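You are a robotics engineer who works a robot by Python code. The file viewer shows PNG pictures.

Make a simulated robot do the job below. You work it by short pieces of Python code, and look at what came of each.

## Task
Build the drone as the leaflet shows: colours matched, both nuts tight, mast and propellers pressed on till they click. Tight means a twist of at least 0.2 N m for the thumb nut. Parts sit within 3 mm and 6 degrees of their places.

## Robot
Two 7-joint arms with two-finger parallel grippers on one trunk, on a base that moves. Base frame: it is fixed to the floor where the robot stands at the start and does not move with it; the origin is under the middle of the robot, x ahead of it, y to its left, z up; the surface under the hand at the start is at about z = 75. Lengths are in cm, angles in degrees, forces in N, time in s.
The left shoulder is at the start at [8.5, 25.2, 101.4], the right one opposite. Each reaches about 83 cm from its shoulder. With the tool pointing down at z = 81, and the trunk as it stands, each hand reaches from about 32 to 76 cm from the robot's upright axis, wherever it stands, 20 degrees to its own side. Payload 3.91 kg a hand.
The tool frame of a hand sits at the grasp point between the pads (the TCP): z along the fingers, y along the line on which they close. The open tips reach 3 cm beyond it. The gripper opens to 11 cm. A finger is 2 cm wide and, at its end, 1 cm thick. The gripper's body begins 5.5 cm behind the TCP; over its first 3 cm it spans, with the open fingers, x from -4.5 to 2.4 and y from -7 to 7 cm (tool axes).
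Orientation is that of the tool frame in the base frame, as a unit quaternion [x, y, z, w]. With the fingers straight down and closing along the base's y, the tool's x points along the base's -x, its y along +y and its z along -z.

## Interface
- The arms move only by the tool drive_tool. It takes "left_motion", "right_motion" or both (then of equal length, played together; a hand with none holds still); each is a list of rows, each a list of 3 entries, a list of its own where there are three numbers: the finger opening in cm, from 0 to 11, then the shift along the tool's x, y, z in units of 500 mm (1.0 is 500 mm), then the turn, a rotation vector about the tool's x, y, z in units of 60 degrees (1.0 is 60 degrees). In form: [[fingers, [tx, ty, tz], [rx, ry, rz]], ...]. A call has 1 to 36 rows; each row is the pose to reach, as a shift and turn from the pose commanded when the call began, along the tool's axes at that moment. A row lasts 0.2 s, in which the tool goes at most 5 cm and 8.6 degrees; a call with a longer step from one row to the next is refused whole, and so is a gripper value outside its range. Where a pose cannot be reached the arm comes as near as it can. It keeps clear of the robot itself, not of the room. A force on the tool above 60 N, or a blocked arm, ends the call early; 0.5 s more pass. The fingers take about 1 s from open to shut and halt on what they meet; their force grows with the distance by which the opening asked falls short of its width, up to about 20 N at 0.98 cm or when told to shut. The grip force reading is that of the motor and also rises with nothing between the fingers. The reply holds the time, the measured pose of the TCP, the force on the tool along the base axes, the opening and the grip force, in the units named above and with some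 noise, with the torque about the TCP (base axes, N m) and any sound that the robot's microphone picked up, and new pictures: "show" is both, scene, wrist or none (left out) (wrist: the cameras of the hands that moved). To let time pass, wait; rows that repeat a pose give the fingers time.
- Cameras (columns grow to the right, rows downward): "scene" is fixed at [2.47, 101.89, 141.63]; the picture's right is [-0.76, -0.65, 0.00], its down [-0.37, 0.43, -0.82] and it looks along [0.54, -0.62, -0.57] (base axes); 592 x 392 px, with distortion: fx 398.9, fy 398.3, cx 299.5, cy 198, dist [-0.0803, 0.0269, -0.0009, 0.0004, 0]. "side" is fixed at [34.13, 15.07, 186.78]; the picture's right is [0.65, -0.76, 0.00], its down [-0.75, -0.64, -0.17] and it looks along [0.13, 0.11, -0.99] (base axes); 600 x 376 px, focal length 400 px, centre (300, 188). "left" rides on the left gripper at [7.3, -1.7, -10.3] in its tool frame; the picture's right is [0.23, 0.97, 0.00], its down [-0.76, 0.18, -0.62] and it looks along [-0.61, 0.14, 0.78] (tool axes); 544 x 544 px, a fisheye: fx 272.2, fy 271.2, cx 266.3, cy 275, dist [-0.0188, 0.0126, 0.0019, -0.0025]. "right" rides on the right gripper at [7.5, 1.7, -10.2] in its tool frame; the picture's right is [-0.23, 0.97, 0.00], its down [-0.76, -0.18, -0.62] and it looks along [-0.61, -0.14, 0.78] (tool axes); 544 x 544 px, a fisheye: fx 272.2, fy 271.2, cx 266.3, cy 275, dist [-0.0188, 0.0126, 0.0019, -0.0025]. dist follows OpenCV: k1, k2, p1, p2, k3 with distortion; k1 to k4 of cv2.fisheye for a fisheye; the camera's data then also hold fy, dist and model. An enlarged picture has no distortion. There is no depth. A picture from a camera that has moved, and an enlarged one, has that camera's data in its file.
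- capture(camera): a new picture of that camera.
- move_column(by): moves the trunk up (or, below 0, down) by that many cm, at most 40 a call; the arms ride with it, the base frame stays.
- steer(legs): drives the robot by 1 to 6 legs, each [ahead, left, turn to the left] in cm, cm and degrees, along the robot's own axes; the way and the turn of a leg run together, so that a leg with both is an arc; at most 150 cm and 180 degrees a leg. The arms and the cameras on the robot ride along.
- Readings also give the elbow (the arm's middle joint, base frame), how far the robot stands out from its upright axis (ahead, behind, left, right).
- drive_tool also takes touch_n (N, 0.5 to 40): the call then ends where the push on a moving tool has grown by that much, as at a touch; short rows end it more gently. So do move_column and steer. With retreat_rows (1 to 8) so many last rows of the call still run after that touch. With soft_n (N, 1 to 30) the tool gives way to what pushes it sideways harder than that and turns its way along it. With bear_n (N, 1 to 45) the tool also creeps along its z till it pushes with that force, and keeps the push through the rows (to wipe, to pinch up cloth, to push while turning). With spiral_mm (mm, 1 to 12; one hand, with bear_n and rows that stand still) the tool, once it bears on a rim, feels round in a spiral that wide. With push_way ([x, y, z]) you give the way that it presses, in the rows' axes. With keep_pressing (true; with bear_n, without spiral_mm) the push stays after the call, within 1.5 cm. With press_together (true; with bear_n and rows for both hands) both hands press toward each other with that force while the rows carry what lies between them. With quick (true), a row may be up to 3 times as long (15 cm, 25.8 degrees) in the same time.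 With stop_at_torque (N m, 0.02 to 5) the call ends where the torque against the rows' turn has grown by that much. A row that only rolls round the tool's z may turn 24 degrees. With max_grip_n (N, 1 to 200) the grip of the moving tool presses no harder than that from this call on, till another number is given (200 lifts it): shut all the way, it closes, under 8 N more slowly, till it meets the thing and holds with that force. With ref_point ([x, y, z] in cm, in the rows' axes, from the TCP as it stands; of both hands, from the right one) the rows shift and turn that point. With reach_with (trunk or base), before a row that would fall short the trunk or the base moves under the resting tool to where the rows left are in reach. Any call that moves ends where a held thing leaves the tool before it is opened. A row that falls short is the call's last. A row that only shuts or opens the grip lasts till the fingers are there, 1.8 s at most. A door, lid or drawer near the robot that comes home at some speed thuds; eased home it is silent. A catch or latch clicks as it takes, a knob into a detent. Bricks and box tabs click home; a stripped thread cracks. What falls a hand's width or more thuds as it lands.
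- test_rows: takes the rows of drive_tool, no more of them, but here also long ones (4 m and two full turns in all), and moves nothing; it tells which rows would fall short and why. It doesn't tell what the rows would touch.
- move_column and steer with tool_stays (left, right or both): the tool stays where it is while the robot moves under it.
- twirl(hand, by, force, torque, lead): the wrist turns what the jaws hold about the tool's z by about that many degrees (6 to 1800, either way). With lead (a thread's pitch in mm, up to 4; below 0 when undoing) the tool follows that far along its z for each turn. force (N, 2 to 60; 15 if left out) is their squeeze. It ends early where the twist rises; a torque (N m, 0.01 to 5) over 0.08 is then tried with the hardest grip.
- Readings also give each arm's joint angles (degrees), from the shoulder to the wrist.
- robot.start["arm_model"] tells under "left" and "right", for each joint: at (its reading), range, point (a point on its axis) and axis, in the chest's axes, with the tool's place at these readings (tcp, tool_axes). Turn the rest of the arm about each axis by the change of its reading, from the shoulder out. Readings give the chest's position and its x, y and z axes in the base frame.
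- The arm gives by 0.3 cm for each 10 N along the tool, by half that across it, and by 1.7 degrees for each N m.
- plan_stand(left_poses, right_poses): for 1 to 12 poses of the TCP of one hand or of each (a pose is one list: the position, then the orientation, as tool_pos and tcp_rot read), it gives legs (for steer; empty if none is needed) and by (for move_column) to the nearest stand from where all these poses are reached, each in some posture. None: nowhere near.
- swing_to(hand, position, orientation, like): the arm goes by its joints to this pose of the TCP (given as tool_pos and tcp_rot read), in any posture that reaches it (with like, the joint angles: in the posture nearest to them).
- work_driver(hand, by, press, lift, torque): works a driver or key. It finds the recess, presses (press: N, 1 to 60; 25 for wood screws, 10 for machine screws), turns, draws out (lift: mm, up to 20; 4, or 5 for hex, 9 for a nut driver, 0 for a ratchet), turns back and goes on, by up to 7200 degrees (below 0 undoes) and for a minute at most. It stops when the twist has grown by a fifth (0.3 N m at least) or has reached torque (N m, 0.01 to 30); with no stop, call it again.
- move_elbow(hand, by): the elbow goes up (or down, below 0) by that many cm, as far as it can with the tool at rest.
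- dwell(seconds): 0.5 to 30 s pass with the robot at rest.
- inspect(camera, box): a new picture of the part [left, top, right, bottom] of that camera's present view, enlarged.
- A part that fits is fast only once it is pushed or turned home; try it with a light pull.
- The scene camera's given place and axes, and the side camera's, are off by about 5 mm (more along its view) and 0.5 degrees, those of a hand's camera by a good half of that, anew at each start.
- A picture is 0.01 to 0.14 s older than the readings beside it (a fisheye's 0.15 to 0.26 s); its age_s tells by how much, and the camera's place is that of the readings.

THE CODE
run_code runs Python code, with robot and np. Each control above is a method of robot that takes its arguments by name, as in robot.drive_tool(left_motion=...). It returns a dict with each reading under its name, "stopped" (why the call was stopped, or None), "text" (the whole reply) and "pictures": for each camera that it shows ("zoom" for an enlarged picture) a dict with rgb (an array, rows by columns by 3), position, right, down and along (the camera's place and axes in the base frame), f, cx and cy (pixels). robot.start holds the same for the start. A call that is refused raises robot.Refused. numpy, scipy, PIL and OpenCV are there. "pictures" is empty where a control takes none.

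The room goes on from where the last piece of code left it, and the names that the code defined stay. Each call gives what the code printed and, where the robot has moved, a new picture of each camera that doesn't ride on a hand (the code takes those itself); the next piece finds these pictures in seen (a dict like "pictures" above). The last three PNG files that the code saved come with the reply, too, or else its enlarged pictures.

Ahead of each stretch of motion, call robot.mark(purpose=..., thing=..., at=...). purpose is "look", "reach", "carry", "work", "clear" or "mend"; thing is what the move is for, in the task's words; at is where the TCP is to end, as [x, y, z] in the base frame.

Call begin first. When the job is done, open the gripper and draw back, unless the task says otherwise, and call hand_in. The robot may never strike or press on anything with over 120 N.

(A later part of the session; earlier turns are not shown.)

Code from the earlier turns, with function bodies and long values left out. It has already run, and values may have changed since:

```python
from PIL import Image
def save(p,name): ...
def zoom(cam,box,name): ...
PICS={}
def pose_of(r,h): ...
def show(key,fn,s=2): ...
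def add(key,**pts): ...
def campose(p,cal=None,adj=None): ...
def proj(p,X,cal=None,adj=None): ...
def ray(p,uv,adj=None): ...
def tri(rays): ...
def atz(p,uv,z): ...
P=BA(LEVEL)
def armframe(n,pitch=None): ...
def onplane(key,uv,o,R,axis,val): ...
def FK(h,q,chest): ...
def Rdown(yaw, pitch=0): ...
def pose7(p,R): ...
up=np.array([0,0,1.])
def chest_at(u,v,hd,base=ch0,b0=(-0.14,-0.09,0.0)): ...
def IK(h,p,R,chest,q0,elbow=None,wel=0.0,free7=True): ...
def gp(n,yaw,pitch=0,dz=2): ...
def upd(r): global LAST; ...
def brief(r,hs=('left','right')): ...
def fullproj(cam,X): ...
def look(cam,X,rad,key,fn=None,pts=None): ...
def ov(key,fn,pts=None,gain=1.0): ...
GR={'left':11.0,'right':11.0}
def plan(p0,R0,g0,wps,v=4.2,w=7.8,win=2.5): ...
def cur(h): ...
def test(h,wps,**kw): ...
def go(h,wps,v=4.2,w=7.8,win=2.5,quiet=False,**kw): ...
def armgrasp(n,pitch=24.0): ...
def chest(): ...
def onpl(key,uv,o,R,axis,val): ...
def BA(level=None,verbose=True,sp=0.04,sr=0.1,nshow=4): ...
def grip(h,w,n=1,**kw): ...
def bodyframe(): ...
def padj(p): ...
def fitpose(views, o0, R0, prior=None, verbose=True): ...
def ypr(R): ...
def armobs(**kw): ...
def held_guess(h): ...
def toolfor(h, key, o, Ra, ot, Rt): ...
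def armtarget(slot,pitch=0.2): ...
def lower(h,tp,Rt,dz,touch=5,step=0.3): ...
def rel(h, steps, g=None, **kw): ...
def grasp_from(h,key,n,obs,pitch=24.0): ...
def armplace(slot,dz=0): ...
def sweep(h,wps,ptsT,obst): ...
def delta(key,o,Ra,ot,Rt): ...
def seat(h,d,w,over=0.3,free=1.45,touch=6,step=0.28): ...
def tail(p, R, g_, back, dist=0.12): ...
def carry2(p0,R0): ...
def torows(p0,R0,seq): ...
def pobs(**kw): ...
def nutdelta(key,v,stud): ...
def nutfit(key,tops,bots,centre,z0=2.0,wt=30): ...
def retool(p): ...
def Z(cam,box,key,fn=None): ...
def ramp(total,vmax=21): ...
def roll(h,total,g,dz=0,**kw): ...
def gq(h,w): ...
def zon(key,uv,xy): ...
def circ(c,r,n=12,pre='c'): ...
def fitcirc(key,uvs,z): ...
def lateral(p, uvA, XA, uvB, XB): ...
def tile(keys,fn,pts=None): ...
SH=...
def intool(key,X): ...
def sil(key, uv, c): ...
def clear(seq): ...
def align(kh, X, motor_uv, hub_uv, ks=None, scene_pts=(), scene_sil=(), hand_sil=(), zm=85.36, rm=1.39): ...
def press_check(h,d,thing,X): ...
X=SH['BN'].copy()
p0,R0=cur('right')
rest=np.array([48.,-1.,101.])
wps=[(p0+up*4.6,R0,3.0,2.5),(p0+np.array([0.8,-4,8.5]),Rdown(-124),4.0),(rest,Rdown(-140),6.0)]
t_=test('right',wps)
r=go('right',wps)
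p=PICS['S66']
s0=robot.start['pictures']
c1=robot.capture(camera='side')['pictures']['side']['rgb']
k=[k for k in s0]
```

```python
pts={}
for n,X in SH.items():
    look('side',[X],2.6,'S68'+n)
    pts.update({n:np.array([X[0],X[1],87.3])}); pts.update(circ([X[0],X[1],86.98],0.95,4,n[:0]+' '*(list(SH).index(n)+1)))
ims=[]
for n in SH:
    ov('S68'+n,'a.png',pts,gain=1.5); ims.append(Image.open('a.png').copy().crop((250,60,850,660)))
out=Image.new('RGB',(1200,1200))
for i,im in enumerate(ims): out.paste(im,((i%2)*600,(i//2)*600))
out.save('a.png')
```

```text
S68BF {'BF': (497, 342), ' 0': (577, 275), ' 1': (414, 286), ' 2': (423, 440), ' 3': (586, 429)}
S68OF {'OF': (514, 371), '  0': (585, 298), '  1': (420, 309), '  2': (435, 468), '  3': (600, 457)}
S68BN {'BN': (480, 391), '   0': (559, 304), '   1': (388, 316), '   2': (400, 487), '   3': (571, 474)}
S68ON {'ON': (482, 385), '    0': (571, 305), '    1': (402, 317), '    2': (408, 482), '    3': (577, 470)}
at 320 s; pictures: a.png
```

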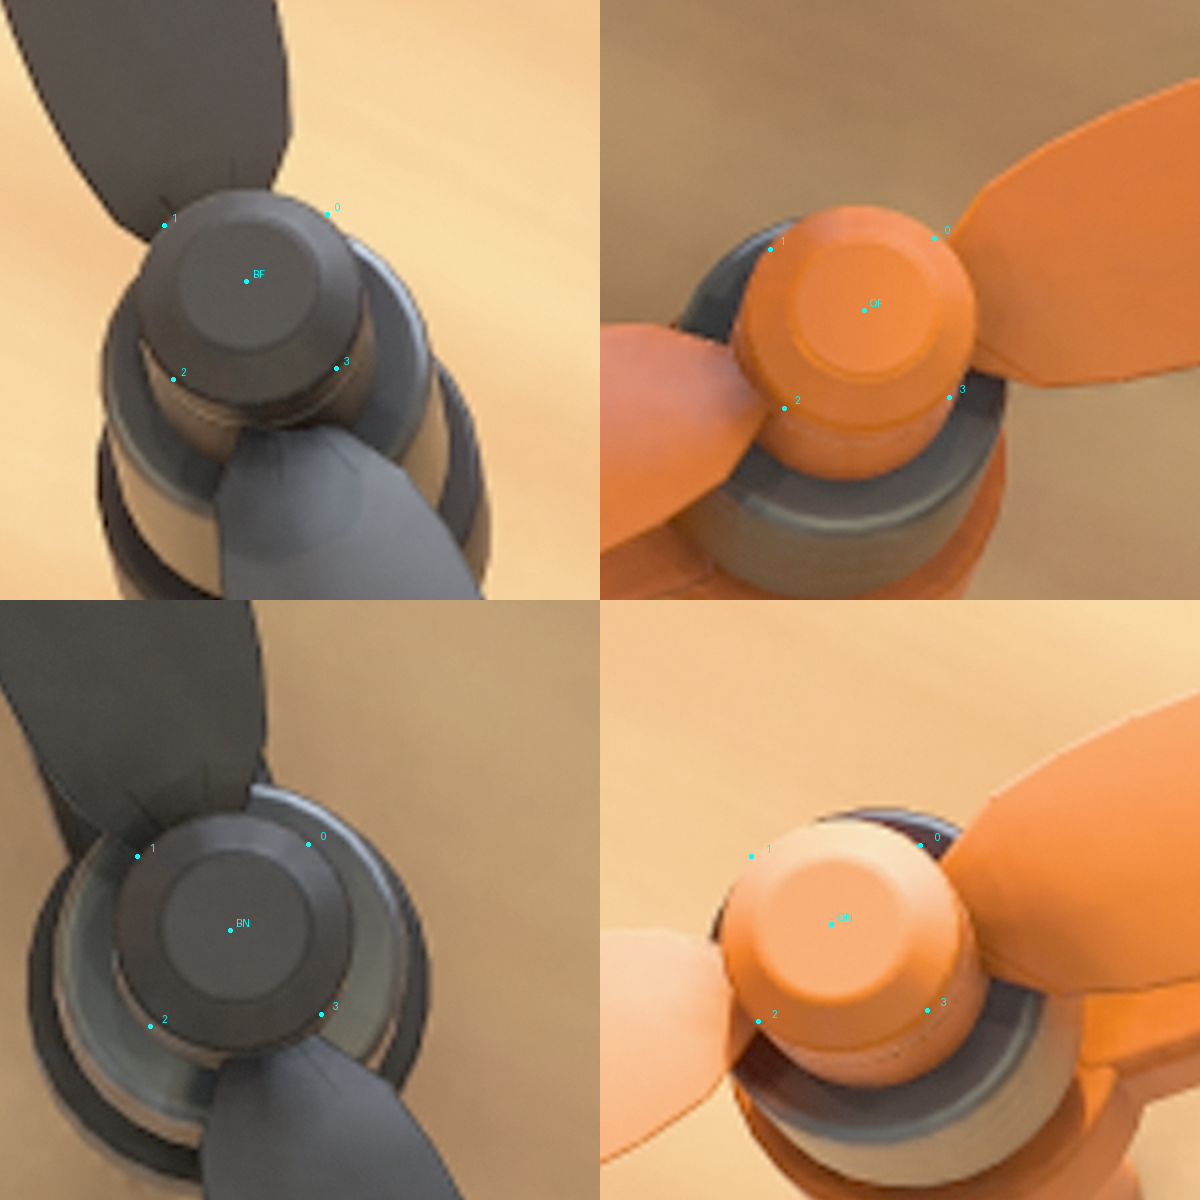

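Request:
hand_in()

```text
Handed in.
```

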